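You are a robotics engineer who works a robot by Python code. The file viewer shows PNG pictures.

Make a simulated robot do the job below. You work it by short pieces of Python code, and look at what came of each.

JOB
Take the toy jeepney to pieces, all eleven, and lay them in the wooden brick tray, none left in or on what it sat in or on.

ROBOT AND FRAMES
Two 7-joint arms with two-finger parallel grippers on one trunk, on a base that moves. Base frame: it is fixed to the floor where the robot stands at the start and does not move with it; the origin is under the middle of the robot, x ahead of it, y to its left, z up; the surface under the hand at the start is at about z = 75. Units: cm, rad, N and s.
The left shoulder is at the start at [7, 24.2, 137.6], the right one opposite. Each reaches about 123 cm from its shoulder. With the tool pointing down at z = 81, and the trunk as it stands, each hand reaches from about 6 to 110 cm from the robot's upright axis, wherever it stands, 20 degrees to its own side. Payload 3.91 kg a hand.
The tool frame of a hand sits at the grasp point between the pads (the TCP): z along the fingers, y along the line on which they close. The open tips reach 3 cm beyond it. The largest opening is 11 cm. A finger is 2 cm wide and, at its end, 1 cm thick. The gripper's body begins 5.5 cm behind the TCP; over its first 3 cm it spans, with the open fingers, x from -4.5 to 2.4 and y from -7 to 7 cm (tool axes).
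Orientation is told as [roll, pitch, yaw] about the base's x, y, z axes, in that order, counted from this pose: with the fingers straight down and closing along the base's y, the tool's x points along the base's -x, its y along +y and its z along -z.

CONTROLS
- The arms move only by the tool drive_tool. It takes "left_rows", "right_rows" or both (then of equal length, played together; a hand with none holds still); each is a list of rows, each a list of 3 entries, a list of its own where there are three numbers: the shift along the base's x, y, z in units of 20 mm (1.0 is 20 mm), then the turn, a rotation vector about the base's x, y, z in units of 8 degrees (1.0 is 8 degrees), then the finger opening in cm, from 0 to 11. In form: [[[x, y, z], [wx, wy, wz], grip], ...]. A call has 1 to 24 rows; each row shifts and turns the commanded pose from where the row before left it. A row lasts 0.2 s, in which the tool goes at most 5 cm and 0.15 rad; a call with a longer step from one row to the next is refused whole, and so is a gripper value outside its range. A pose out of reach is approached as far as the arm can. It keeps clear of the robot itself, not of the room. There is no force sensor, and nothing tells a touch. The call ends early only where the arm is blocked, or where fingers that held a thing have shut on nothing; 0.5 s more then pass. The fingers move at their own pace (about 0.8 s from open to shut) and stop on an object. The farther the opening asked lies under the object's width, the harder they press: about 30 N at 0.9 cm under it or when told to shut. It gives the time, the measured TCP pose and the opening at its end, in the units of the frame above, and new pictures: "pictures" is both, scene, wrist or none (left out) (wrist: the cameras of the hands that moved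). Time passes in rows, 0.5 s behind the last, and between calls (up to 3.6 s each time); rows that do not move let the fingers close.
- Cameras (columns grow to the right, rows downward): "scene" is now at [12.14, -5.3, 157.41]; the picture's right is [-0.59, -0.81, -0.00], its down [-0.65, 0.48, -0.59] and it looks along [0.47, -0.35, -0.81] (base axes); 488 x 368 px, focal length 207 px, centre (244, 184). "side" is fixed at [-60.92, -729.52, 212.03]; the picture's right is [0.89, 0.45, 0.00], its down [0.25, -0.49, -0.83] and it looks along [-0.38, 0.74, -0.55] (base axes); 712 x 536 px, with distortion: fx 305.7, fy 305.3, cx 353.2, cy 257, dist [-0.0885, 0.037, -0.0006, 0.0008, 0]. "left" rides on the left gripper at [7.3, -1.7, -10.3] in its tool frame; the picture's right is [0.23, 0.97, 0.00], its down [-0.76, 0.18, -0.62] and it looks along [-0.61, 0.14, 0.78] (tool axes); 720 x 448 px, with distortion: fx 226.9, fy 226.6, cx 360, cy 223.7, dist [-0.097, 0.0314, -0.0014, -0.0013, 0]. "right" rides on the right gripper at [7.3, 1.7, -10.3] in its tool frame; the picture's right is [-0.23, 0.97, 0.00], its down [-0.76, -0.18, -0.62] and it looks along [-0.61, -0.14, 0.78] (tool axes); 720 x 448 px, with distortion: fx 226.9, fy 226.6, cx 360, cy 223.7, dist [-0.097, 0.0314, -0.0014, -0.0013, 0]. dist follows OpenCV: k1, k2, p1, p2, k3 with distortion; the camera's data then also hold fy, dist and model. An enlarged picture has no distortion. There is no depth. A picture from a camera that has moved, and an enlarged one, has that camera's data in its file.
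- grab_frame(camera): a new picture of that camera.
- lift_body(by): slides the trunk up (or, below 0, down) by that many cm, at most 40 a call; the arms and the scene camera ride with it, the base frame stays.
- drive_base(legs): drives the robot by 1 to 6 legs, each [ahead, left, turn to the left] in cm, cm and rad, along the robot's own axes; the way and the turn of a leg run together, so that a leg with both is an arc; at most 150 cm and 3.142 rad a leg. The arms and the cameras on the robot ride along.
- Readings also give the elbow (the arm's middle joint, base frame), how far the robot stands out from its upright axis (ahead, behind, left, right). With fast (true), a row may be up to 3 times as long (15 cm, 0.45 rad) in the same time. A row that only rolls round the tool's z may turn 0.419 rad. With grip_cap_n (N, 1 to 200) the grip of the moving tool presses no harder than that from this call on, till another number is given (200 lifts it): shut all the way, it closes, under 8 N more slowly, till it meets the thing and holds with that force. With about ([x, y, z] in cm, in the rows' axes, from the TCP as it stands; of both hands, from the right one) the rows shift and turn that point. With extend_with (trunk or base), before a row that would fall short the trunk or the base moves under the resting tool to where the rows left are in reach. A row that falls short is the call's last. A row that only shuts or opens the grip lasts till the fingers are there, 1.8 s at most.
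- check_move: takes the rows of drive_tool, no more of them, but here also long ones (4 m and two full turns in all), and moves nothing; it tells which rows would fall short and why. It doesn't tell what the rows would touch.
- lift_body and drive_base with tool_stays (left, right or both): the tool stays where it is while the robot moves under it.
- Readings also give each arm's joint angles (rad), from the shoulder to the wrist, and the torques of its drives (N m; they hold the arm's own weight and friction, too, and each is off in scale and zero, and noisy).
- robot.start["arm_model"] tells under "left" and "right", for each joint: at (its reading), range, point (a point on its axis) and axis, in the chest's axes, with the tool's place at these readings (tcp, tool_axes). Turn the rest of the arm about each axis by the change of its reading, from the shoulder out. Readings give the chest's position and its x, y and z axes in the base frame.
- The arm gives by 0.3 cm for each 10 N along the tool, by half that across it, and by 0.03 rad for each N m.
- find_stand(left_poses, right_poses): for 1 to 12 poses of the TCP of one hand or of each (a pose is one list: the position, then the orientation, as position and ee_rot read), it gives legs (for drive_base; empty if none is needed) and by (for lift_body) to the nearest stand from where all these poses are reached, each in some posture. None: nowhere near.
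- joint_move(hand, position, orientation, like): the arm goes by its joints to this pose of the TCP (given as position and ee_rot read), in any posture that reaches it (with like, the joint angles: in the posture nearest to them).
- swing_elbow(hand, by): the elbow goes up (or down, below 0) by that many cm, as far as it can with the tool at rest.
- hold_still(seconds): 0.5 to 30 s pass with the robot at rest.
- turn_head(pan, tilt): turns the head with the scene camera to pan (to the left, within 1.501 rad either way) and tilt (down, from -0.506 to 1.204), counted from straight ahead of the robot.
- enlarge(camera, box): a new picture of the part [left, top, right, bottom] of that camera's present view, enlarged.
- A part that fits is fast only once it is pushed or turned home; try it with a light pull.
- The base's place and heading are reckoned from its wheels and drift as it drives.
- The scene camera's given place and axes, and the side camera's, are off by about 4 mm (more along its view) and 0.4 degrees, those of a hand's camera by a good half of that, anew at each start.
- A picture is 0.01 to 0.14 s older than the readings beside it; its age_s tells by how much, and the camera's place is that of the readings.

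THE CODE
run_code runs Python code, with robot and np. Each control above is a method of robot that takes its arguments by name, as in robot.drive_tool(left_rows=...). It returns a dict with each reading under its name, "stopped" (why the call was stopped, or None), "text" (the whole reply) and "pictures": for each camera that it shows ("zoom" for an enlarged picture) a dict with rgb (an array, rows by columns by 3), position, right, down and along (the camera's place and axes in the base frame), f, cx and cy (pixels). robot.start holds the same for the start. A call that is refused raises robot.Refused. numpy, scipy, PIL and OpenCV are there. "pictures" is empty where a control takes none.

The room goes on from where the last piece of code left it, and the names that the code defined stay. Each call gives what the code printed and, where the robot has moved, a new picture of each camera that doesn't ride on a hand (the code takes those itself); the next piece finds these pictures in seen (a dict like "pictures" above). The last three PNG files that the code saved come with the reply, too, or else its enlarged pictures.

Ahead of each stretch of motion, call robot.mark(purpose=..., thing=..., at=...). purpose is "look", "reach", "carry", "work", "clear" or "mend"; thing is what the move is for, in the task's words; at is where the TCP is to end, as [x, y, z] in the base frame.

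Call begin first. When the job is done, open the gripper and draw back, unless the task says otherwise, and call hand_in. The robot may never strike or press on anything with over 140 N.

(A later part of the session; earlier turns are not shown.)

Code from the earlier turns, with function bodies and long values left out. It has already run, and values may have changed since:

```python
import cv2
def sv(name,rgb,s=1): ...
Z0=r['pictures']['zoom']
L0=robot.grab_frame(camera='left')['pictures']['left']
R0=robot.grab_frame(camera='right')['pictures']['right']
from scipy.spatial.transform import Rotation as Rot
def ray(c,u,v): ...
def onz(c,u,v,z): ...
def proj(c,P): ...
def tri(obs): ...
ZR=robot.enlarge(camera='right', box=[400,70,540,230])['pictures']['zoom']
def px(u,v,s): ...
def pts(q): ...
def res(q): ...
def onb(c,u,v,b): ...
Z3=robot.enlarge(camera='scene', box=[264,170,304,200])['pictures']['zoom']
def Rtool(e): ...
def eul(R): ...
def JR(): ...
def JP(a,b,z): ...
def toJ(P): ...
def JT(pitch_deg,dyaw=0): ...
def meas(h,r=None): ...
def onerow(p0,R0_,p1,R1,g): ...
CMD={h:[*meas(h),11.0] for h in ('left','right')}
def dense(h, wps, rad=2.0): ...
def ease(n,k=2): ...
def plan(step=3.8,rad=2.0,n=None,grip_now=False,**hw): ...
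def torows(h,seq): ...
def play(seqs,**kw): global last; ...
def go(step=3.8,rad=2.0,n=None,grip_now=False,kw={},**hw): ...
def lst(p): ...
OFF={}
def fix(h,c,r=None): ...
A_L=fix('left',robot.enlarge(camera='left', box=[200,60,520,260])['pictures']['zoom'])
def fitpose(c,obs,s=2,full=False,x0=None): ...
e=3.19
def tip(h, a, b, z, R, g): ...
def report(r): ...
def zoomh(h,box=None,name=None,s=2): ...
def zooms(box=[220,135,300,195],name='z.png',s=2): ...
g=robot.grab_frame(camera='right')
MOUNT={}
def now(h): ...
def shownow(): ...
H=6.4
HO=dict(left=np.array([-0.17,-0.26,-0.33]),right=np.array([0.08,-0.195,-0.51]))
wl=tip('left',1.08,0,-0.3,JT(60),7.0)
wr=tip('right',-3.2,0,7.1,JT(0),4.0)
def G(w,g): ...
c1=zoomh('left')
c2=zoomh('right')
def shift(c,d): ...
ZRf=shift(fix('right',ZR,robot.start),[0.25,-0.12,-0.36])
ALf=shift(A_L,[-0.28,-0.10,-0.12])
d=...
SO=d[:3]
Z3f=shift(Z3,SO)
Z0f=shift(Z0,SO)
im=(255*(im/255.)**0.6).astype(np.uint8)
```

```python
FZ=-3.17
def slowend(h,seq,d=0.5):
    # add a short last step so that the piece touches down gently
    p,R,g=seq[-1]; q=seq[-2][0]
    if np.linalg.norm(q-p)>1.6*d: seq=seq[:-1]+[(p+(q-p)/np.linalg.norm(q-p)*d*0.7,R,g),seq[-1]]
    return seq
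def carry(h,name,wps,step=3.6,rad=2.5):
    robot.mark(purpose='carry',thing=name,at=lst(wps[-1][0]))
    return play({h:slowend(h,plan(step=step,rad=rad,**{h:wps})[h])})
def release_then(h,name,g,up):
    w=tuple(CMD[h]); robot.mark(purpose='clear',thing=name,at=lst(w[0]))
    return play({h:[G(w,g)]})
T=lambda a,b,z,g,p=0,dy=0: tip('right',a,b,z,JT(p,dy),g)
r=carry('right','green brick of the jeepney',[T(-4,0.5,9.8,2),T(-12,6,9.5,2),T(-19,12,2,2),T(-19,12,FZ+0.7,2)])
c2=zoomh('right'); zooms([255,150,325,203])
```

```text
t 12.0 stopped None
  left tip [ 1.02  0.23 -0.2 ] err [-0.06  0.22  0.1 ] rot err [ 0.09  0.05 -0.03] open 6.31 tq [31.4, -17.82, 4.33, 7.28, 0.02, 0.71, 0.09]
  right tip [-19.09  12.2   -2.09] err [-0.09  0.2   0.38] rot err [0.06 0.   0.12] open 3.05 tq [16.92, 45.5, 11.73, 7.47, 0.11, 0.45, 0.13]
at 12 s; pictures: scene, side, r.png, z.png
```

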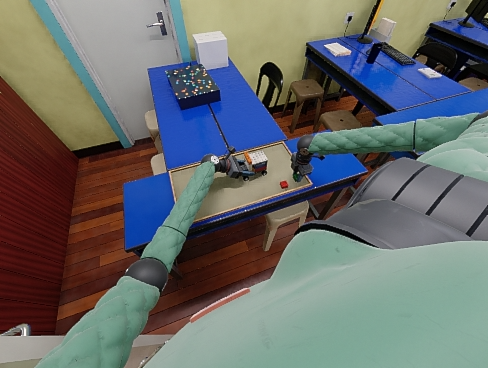

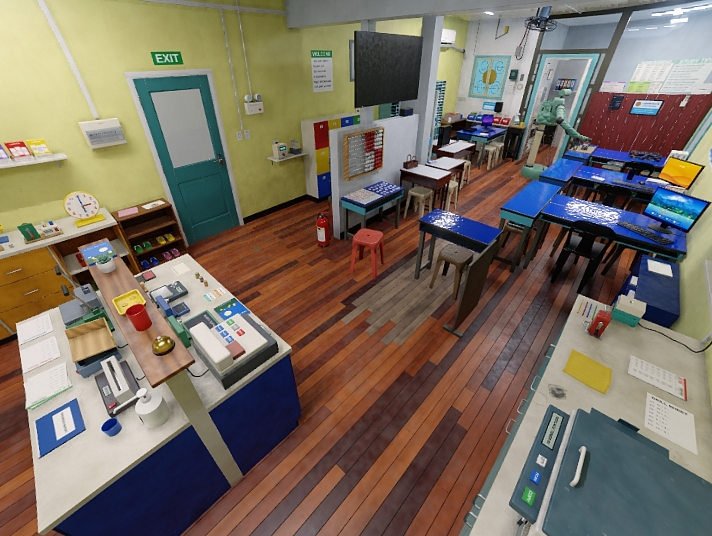

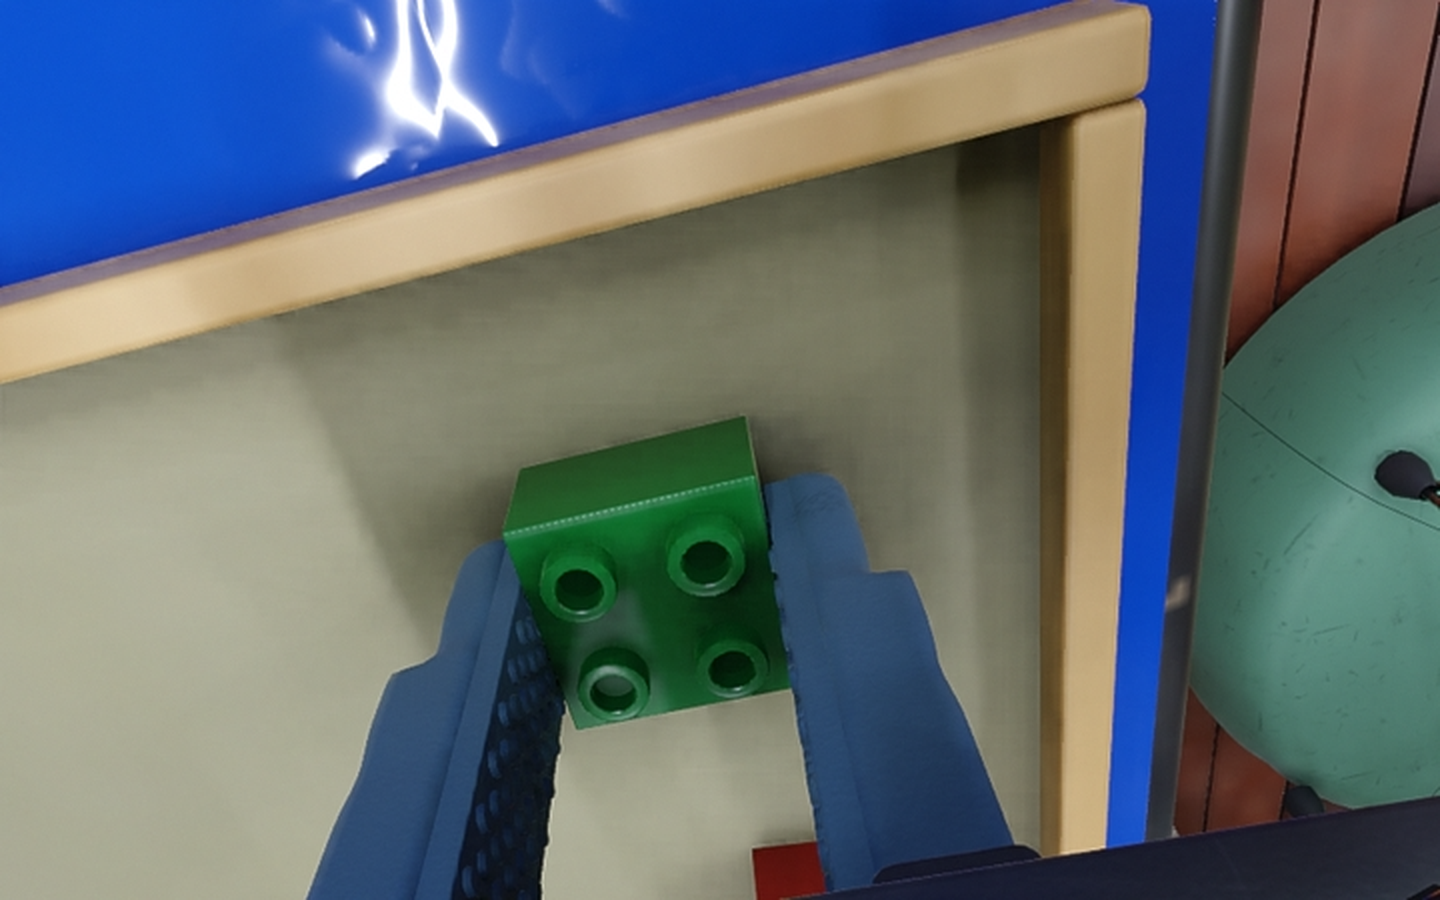

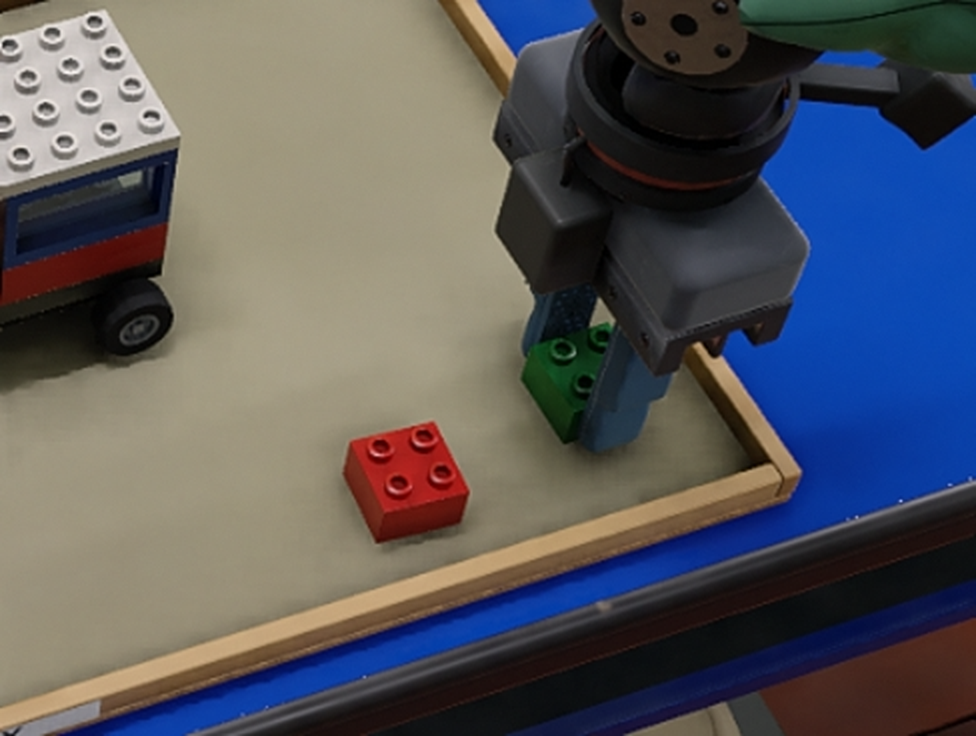

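```python
def letgo(h,name,g):
    w=tuple(CMD[h]); robot.mark(purpose='clear',thing=name,at=lst(w[0]))
    return play({h:[G(w,g)]})
def reach(h,name,wps,step=3.8,rad=2.5):
    robot.mark(purpose='reach',thing=name,at=lst(wps[-1][0]))
    return play({h:slowend(h,plan(step=step,rad=rad,**{h:wps})[h])})
letgo('right','green brick of the jeepney',4.6)
c3=zoomh('right',name='r0.png',s=1)
r=reach('right','orange brick of the jeepney',[T(-19,12,3,4.6),T(-11,6,11.5,7,-7),T(1.2,0,12,8,-15),T(2.5,0,6.95,8,-15)])
c2=zoomh('right'); zooms()
```

```text
t 12.7 stopped None
  left tip [ 0.98  0.23 -0.2 ] err [-0.1   0.22  0.1 ] rot err [ 0.09  0.05 -0.03] open 6.31 tq [31.89, -16.62, 2.99, 8.11, 0.27, 0.57, -0.06]
  right tip [-19.05  12.18  -2.42] err [-0.06  0.17  0.05] rot err [ 0.23 -0.23  0.18] open 4.59 tq [17.99, 45.55, 11.49, 7.61, -0.14, 0.23, 0.19]
t 15.7 stopped None
  left tip [ 1.03  0.17 -0.09] err [-0.04  0.17  0.21] rot err [ 0.14  0.1  -0.07] open 6.31 tq [31.38, -15.9, 4.54, 9.7, 0.46, 0.76, 0.0]
  right tip [2.6  0.03 7.04] err [0.1  0.04 0.09] rot err [-0.11 -0.01 -0.14] open 7.87 tq [29.9, 38.51, 13.97, 13.51, 0.12, 0.74, 0.24]
at 16 s; pictures: scene, side, r0.png, r.png, z.png
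```

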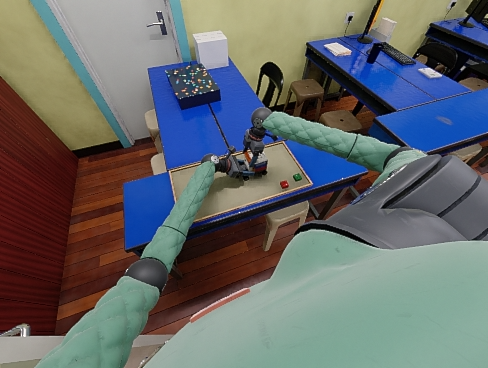

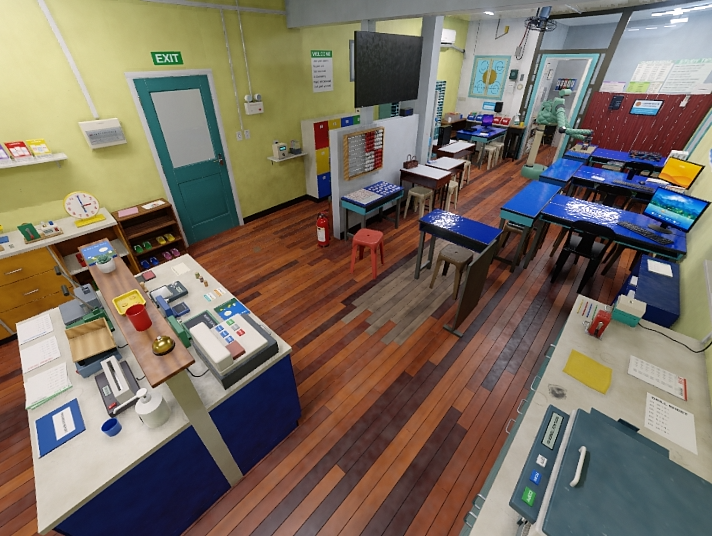

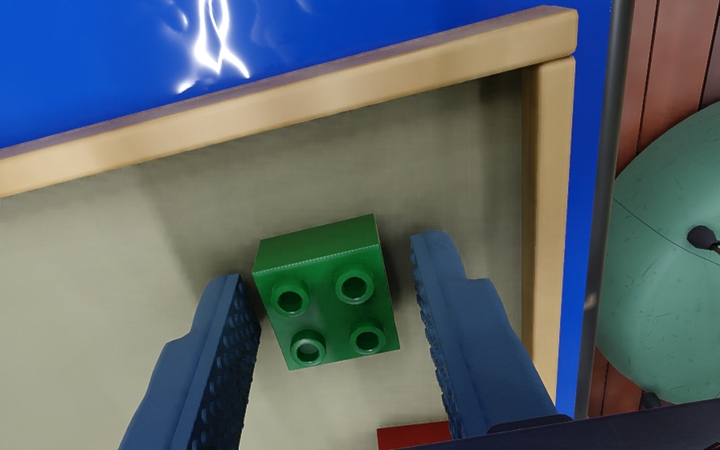

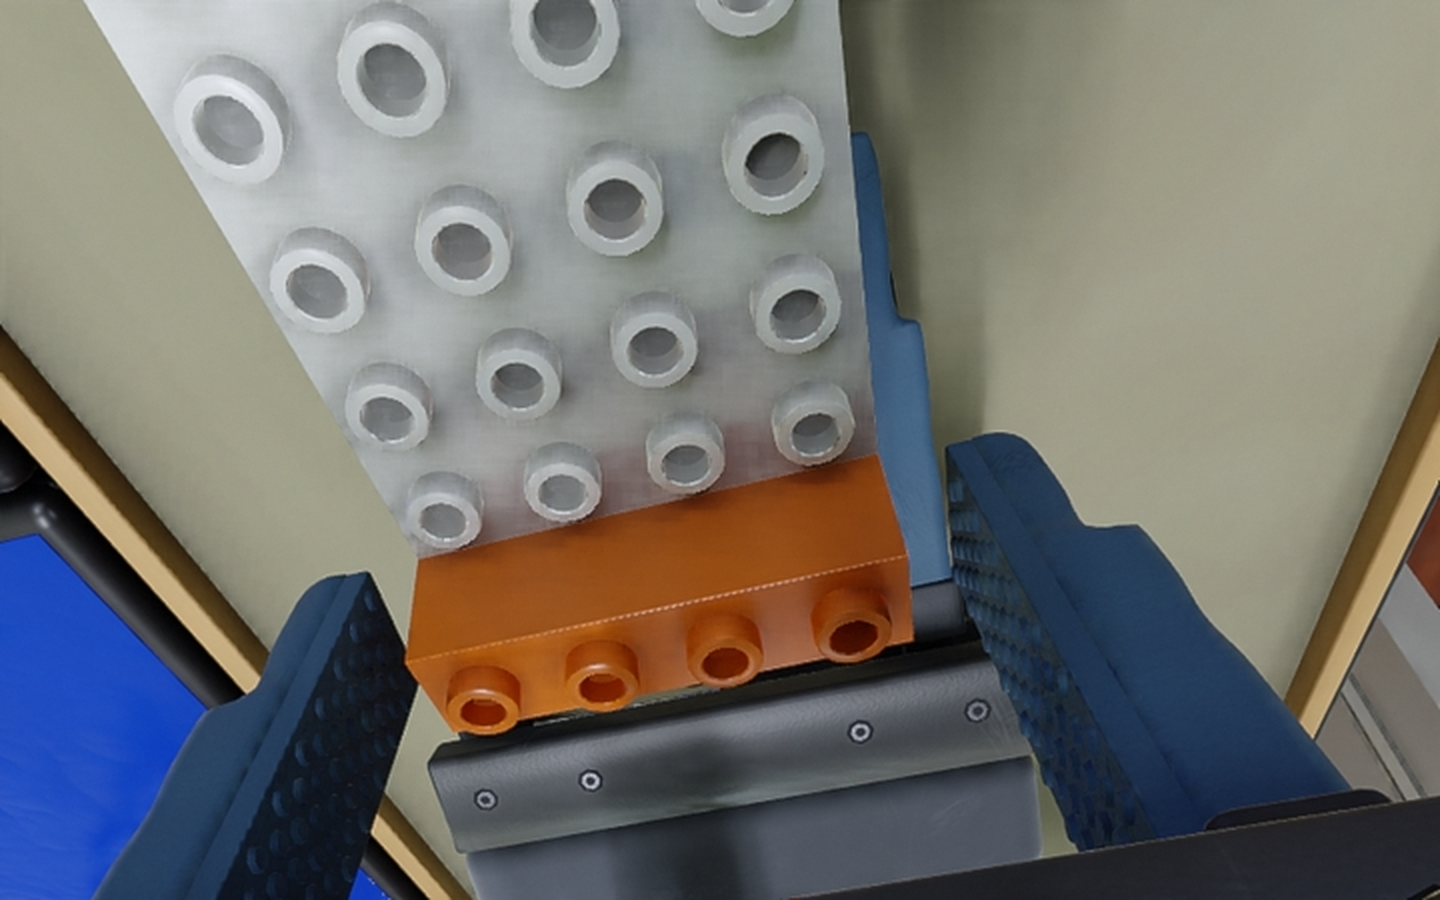

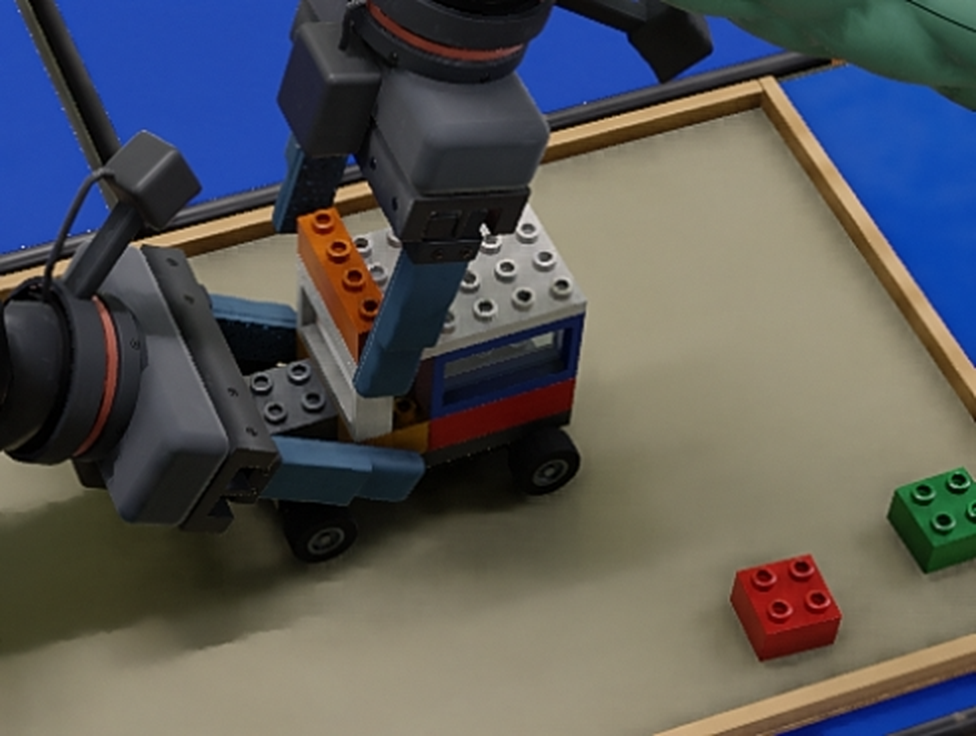

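```python
def truetip(h,c,obs,full=False):
    d=fitpose(c,obs,full=full)
    R=Rot.from_matrix(np.array([c['right'],c['down'],c['along']]).T@MOUNT[h][1].T).as_matrix()
    p=c['position']-R@(MOUNT[h][0]+OFF[h])
    t=Rot.from_euler('z',-d[3],degrees=True).apply(toJ(p+3*R[:,2])-d[:3]); print('  true tip',t); return t
t=truetip('right',c2,[((1.61,-e,H+1.92),(407,664)),((1.61,e,H+1.92),(908,553)),((e,e,H+1.92),(914,640)),((1.61,-e,H),(417,559)),((1.61,e,H),(877,455))]+
  [((a,b,H+.45),uv) for a,b,uv in ((-4,-2.4,(229,130)),(-2.4,2.4,(775,161)),(0.8,2.4,(815,433)),(0.8,-2.4,(443,521)))])
def pull(h,name,g,dz=1.4,corr=(0,0,0)):
    w=tuple(CMD[h]); w=(w[0]+JR()@np.array(corr,float),w[1],g)
    robot.mark(purpose='work',thing='pull off the '+name,at=lst(w[0]+[0,0,dz]))
    seq=([G(w,CMD[h][2]-0.4)] if np.any(corr) else [])+[w]+[(w[0]+[0,0,dz*u],w[1],g) for u in (0.0,0.12,0.3,0.5,0.75,1)]
    return play({h:seq})
if abs(t[1])<0.2 and 6.72<t[2]<7.2:
    r=pull('right','orange brick of the jeepney',5.2)
    c2=zoomh('right'); zooms()
```

```text
dJ [ 0.323  0.005 -0.22   0.732] rms 1.24
  true tip [2.572 0.05  6.713]
at 16 s; pictures: none, as the robot has not moved
```

```python
r=pull('right','orange brick of the jeepney',5.2,corr=(-0.05,0,0.18))
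c2=zoomh('right'); zooms()
```

```text
t 18.0 stopped None
  left tip [ 1.02  0.23 -0.09] err [-0.06  0.22  0.21] rot err [ 0.2   0.1  -0.17] open 6.31 tq [33.31, -17.96, 3.4, 8.81, 0.01, 0.36, 0.09]
  right tip [2.51 0.07 8.84] err [0.06 0.08 0.31] rot err [-0.11 -0.01 -0.25] open 6.31 tq [30.43, 39.04, 13.25, 12.73, 0.28, 0.57, 0.25]
at 19 s; pictures: scene, side, r.png, z.png
```

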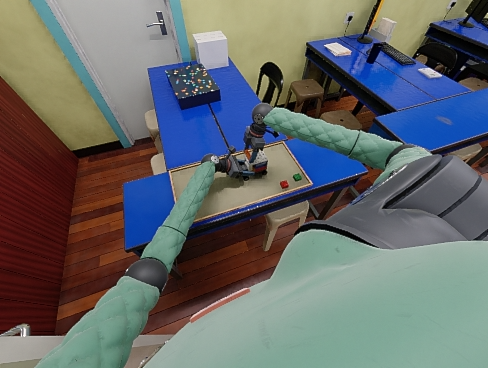

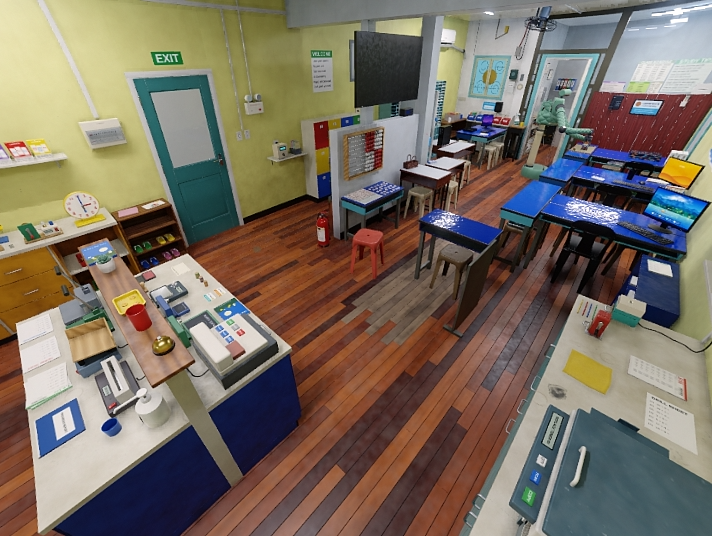

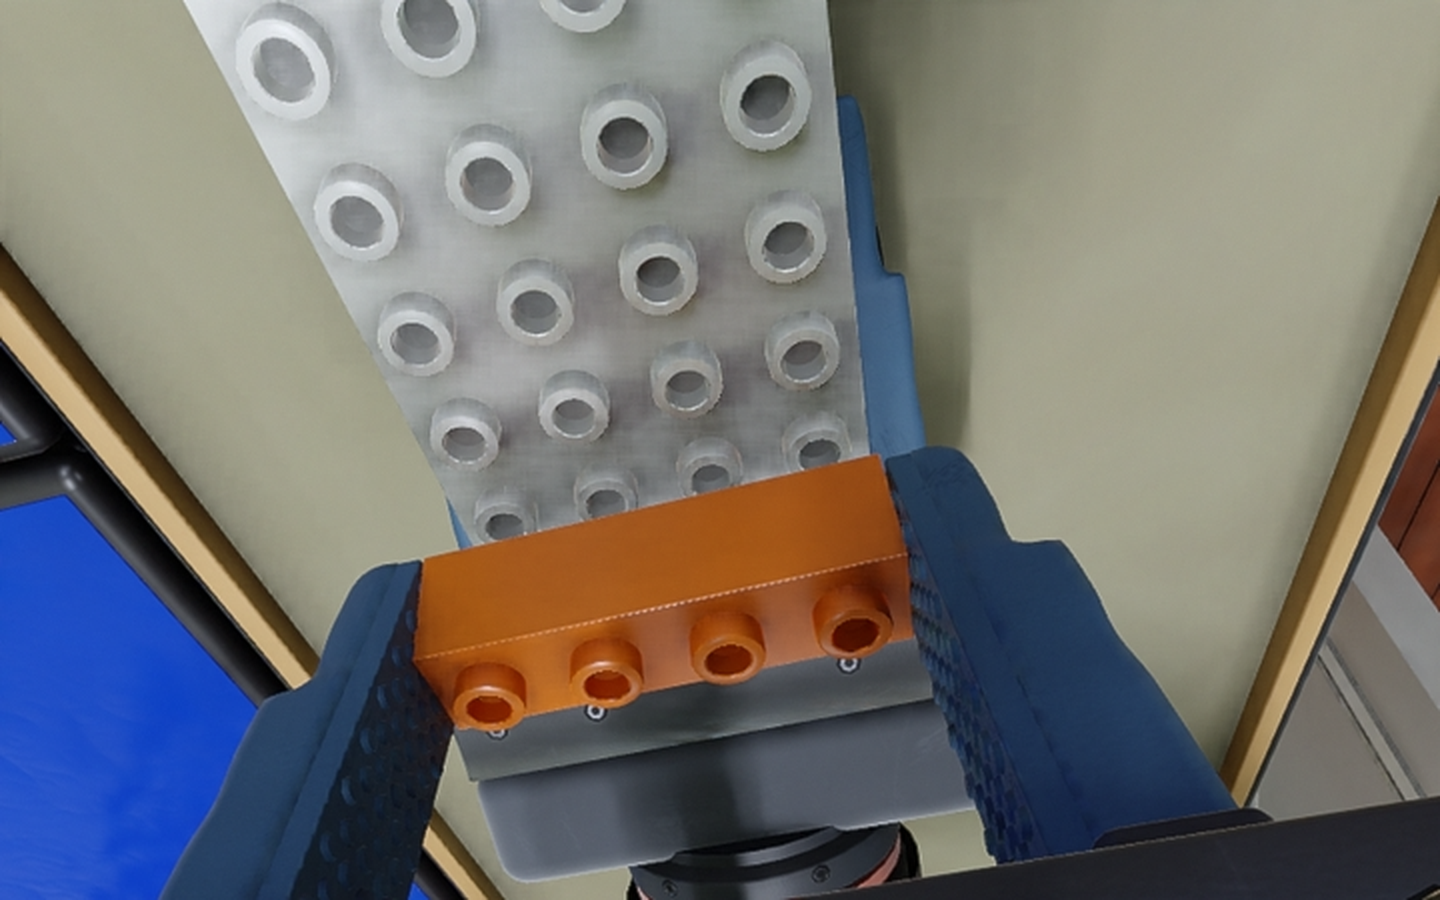

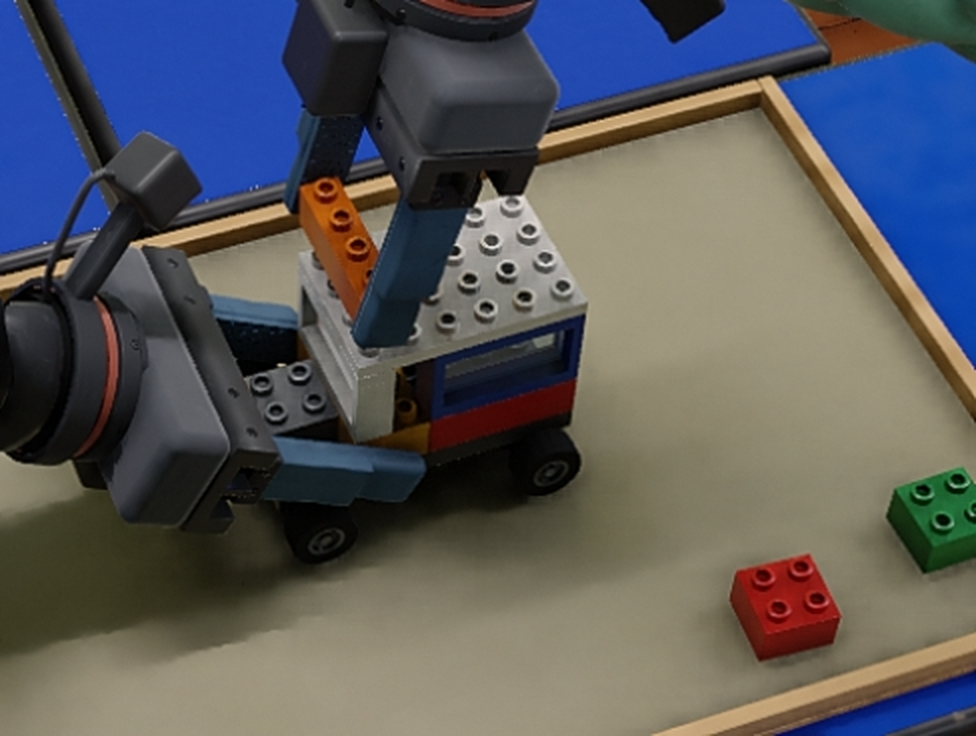

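```python
r=carry('right','orange brick of the jeepney',[T(1.5,0,9.8,5.2,-15),T(-12,2,9.5,5.2,-15),T(-19.5,3,2,5.2,-15),T(-19.5,3,FZ+0.6,5.2,-15)])
if not r['stopped']:
    letgo('right','orange brick of the jeepney',8)
    c3=zoomh('right',name='r0.png',s=1)
    r=reach('right','white roof plate of the jeepney',[T(-19.5,3,2.5,8,-15),T(-12,1.5,10,8,-7),T(-1.2,0,10.5,8,0),T(-1.2,0,5.95,8,0)])
    c2=zoomh('right',[200,40,540,252]); zooms()
```

```text
t 21.3 stopped None
  left tip [ 1.06  0.18 -0.09] err [-0.02  0.17  0.21] rot err [ 0.14 -0.07 -0.07] open 6.31 tq [31.01, -17.58, 2.54, 9.55, 0.18, 0.26, 0.03]
  right tip [-19.62   3.12  -2.21] err [-0.11  0.13  0.36] rot err [-0.11  0.1  -0.14] open 6.31 tq [19.23, 46.18, 12.51, 8.59, 0.23, 0.81, 0.27]
t 21.9 stopped None
  left tip [ 1.06  0.18 -0.09] err [-0.02  0.17  0.21] rot err [ 0.14 -0.07 -0.07] open 6.31 tq [31.98, -18.46, 0.54, 9.13, 0.27, -0.05, 0.21]
  right tip [-19.69   3.23  -2.4 ] err [-0.19  0.23  0.17] rot err [-0.11 -0.01 -0.14] open 8.0 tq [20.1, 46.54, 12.66, 6.3, -0.03, 0.59, 0.13]
t 24.9 stopped None
  left tip [ 1.07  0.14 -0.1 ] err [-0.01  0.13  0.2 ] rot err [ 0.14 -0.07 -0.07] open 6.31 tq [29.51, -16.38, 2.49, 8.63, 0.78, 0.29, 0.15]
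  right tip [-1.09  0.17  6.15] err [0.1  0.17 0.2 ] rot err [ 0.   -0.11  0.18] open 8.01 tq [32.98, 37.44, 12.34, 13.42, 0.01, 0.47, 0.22]
at 25 s; pictures: scene, side, r0.png, r.png, z.png
```

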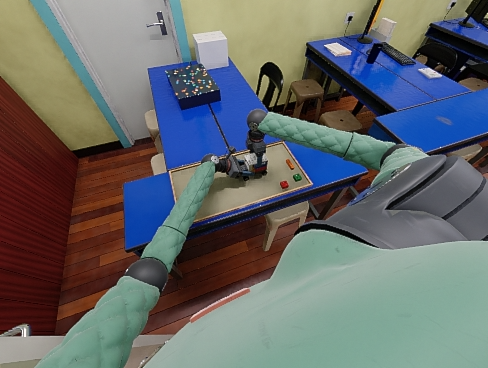

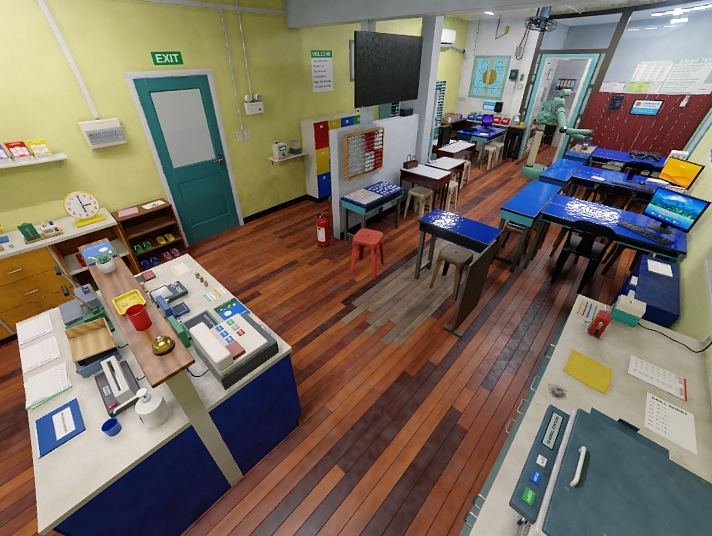

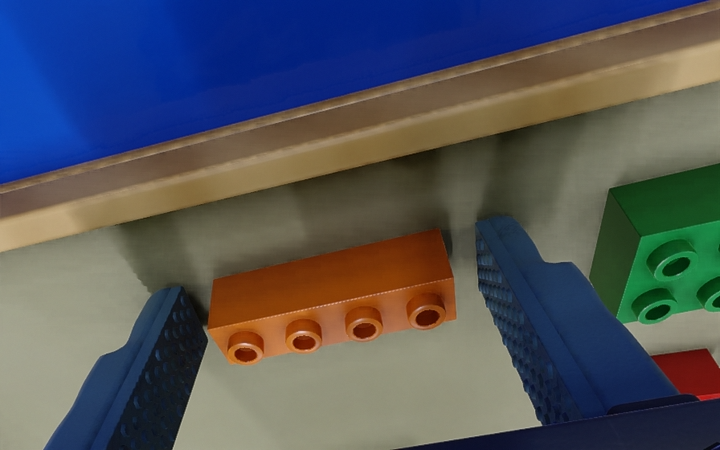

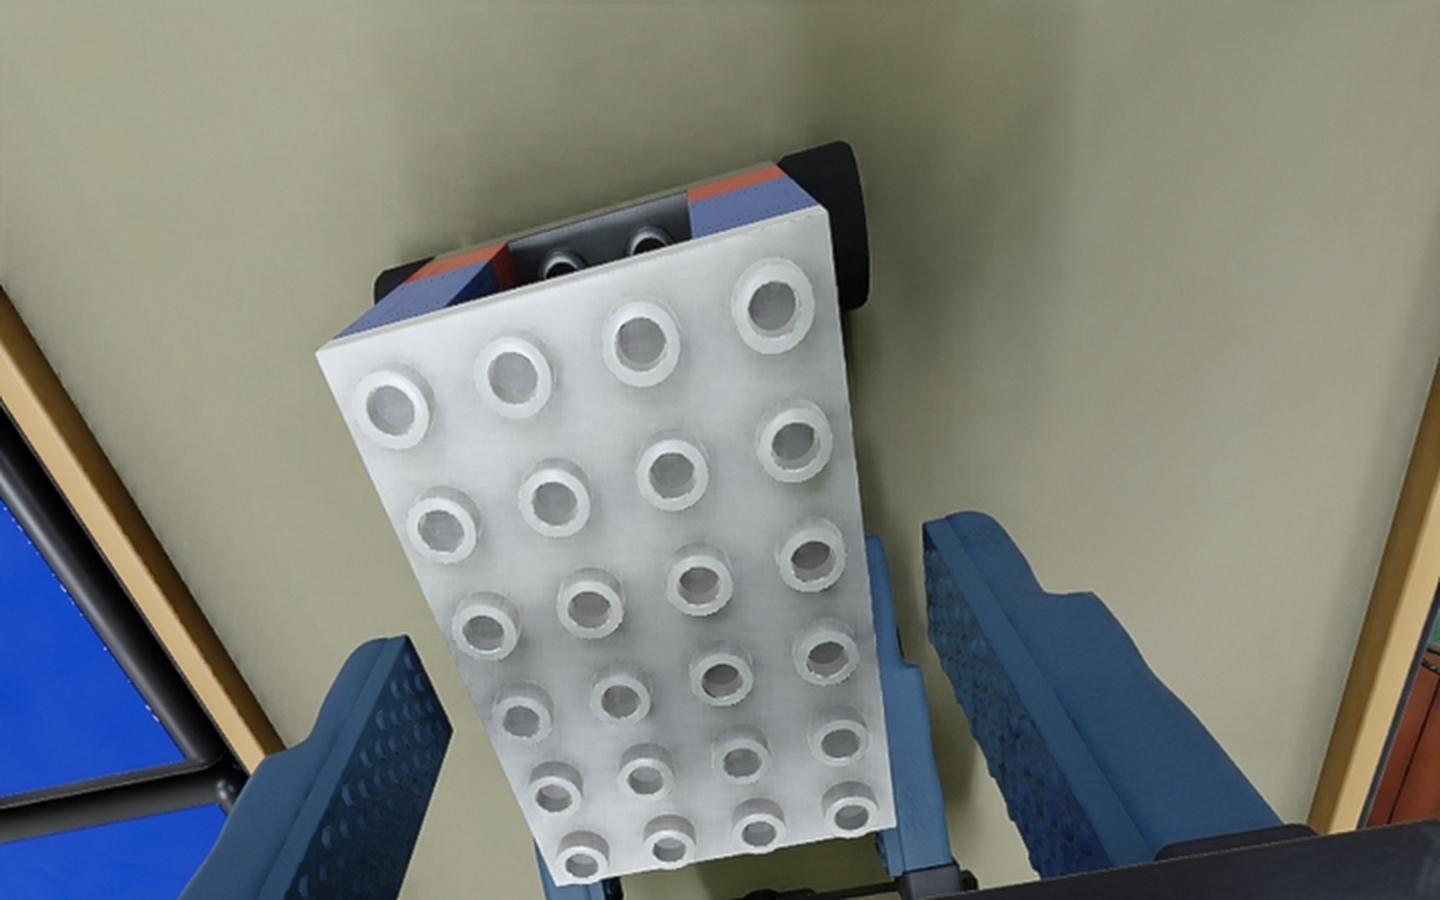

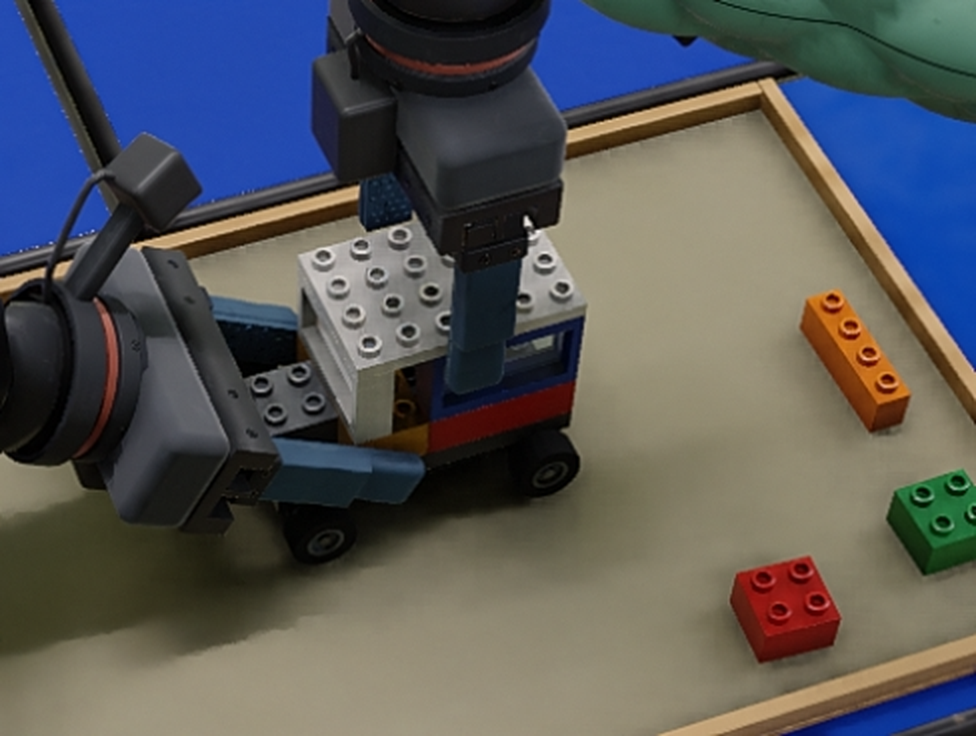

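```python
t=truetip('right',c2,[((-6.39,-e,H),(315,354)),((-6.39,e,H),(829,213)),((e,e,H),(895,826)),((e,-e,H),(556,886)),((-6.39,e,0),(777,165)),((-6.39,1.61,0),(687,191)),((-6.39,-1.61,0),(507,242))])
c1=zoomh('left',[200,0,520,200])
zs=zooms([240,143,272,167])
```

```text
dJ [ 0.335 -0.125 -0.213  0.419] rms 0.44
  true tip [-1.275  0.09   5.884]
at 25 s; pictures: l.png, z.png
```

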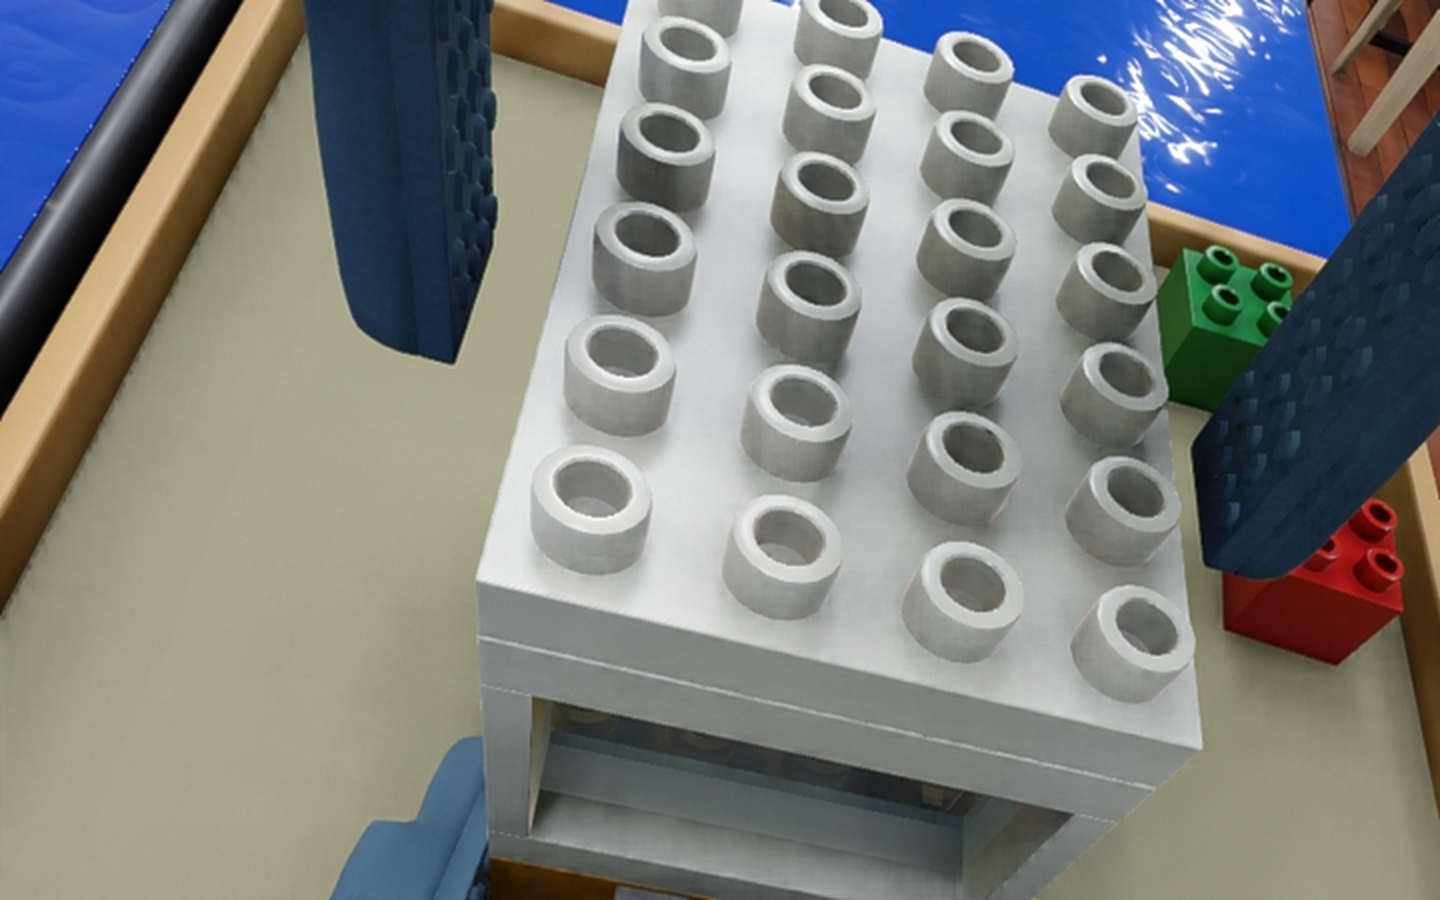

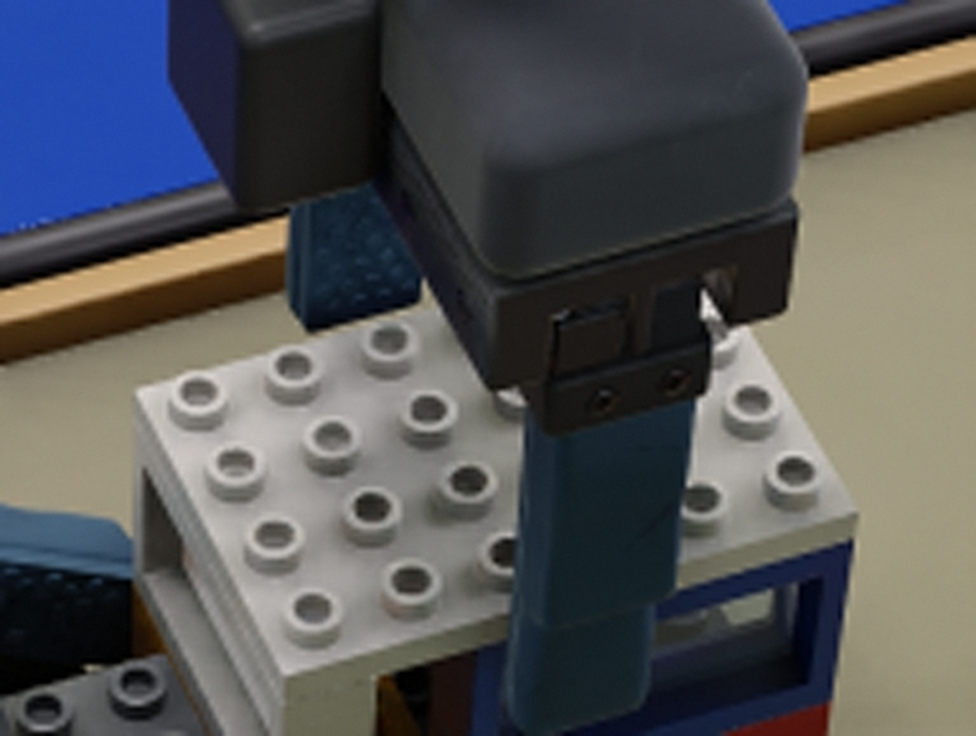

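```python
d=fitpose(c1,[((e,-e,H),(476,579)),((e,e,H),(1202,750)),((e,-e,5.76),(479,634)),((e,e,5.76),(1153,790)),((e,-e,1.92),(490,859))])
d2=fitpose(c1,[((0.94,-4,0),(454,363)),((0.94,4,0),(1204,566)),((-0.94,4,0),(1192,445)),((-0.94,-4,0),(492,255))],x0=np.array([-1.3,0,5.9,0]))
print(d2-d)
if 5.78<(d2-d)[2]<6.0:
    r=pull('right','white roof plate of the jeepney',5.2,dz=1.6)
    c2=zoomh('right',[200,40,540,252]); zooms(); c1=zoomh('left',[200,0,520,200])
```

```text
dJ [-0.187  0.005 -0.01   0.234] rms 0.81
  dJ [-0.974 -0.02   5.78   0.512] rms 1.88
[-0.788 -0.025  5.79   0.278]
t 27.4 stopped None
  left tip [1.   0.21 0.01] err [-0.09  0.22  0.32] rot err [-0.06 -0.18  0.1 ] open 6.31 tq [29.96, -16.64, 1.04, 8.06, 0.12, 0.04, 0.2]
  right tip [-1.2  -0.07  7.79] err [-0.   -0.06  0.24] rot err [-0.11 -0.11  0.18] open 6.27 tq [32.43, 37.81, 13.65, 13.31, 0.11, 0.34, 0.2]
at 28 s; pictures: scene, side, r.png, z.png, l.png
```

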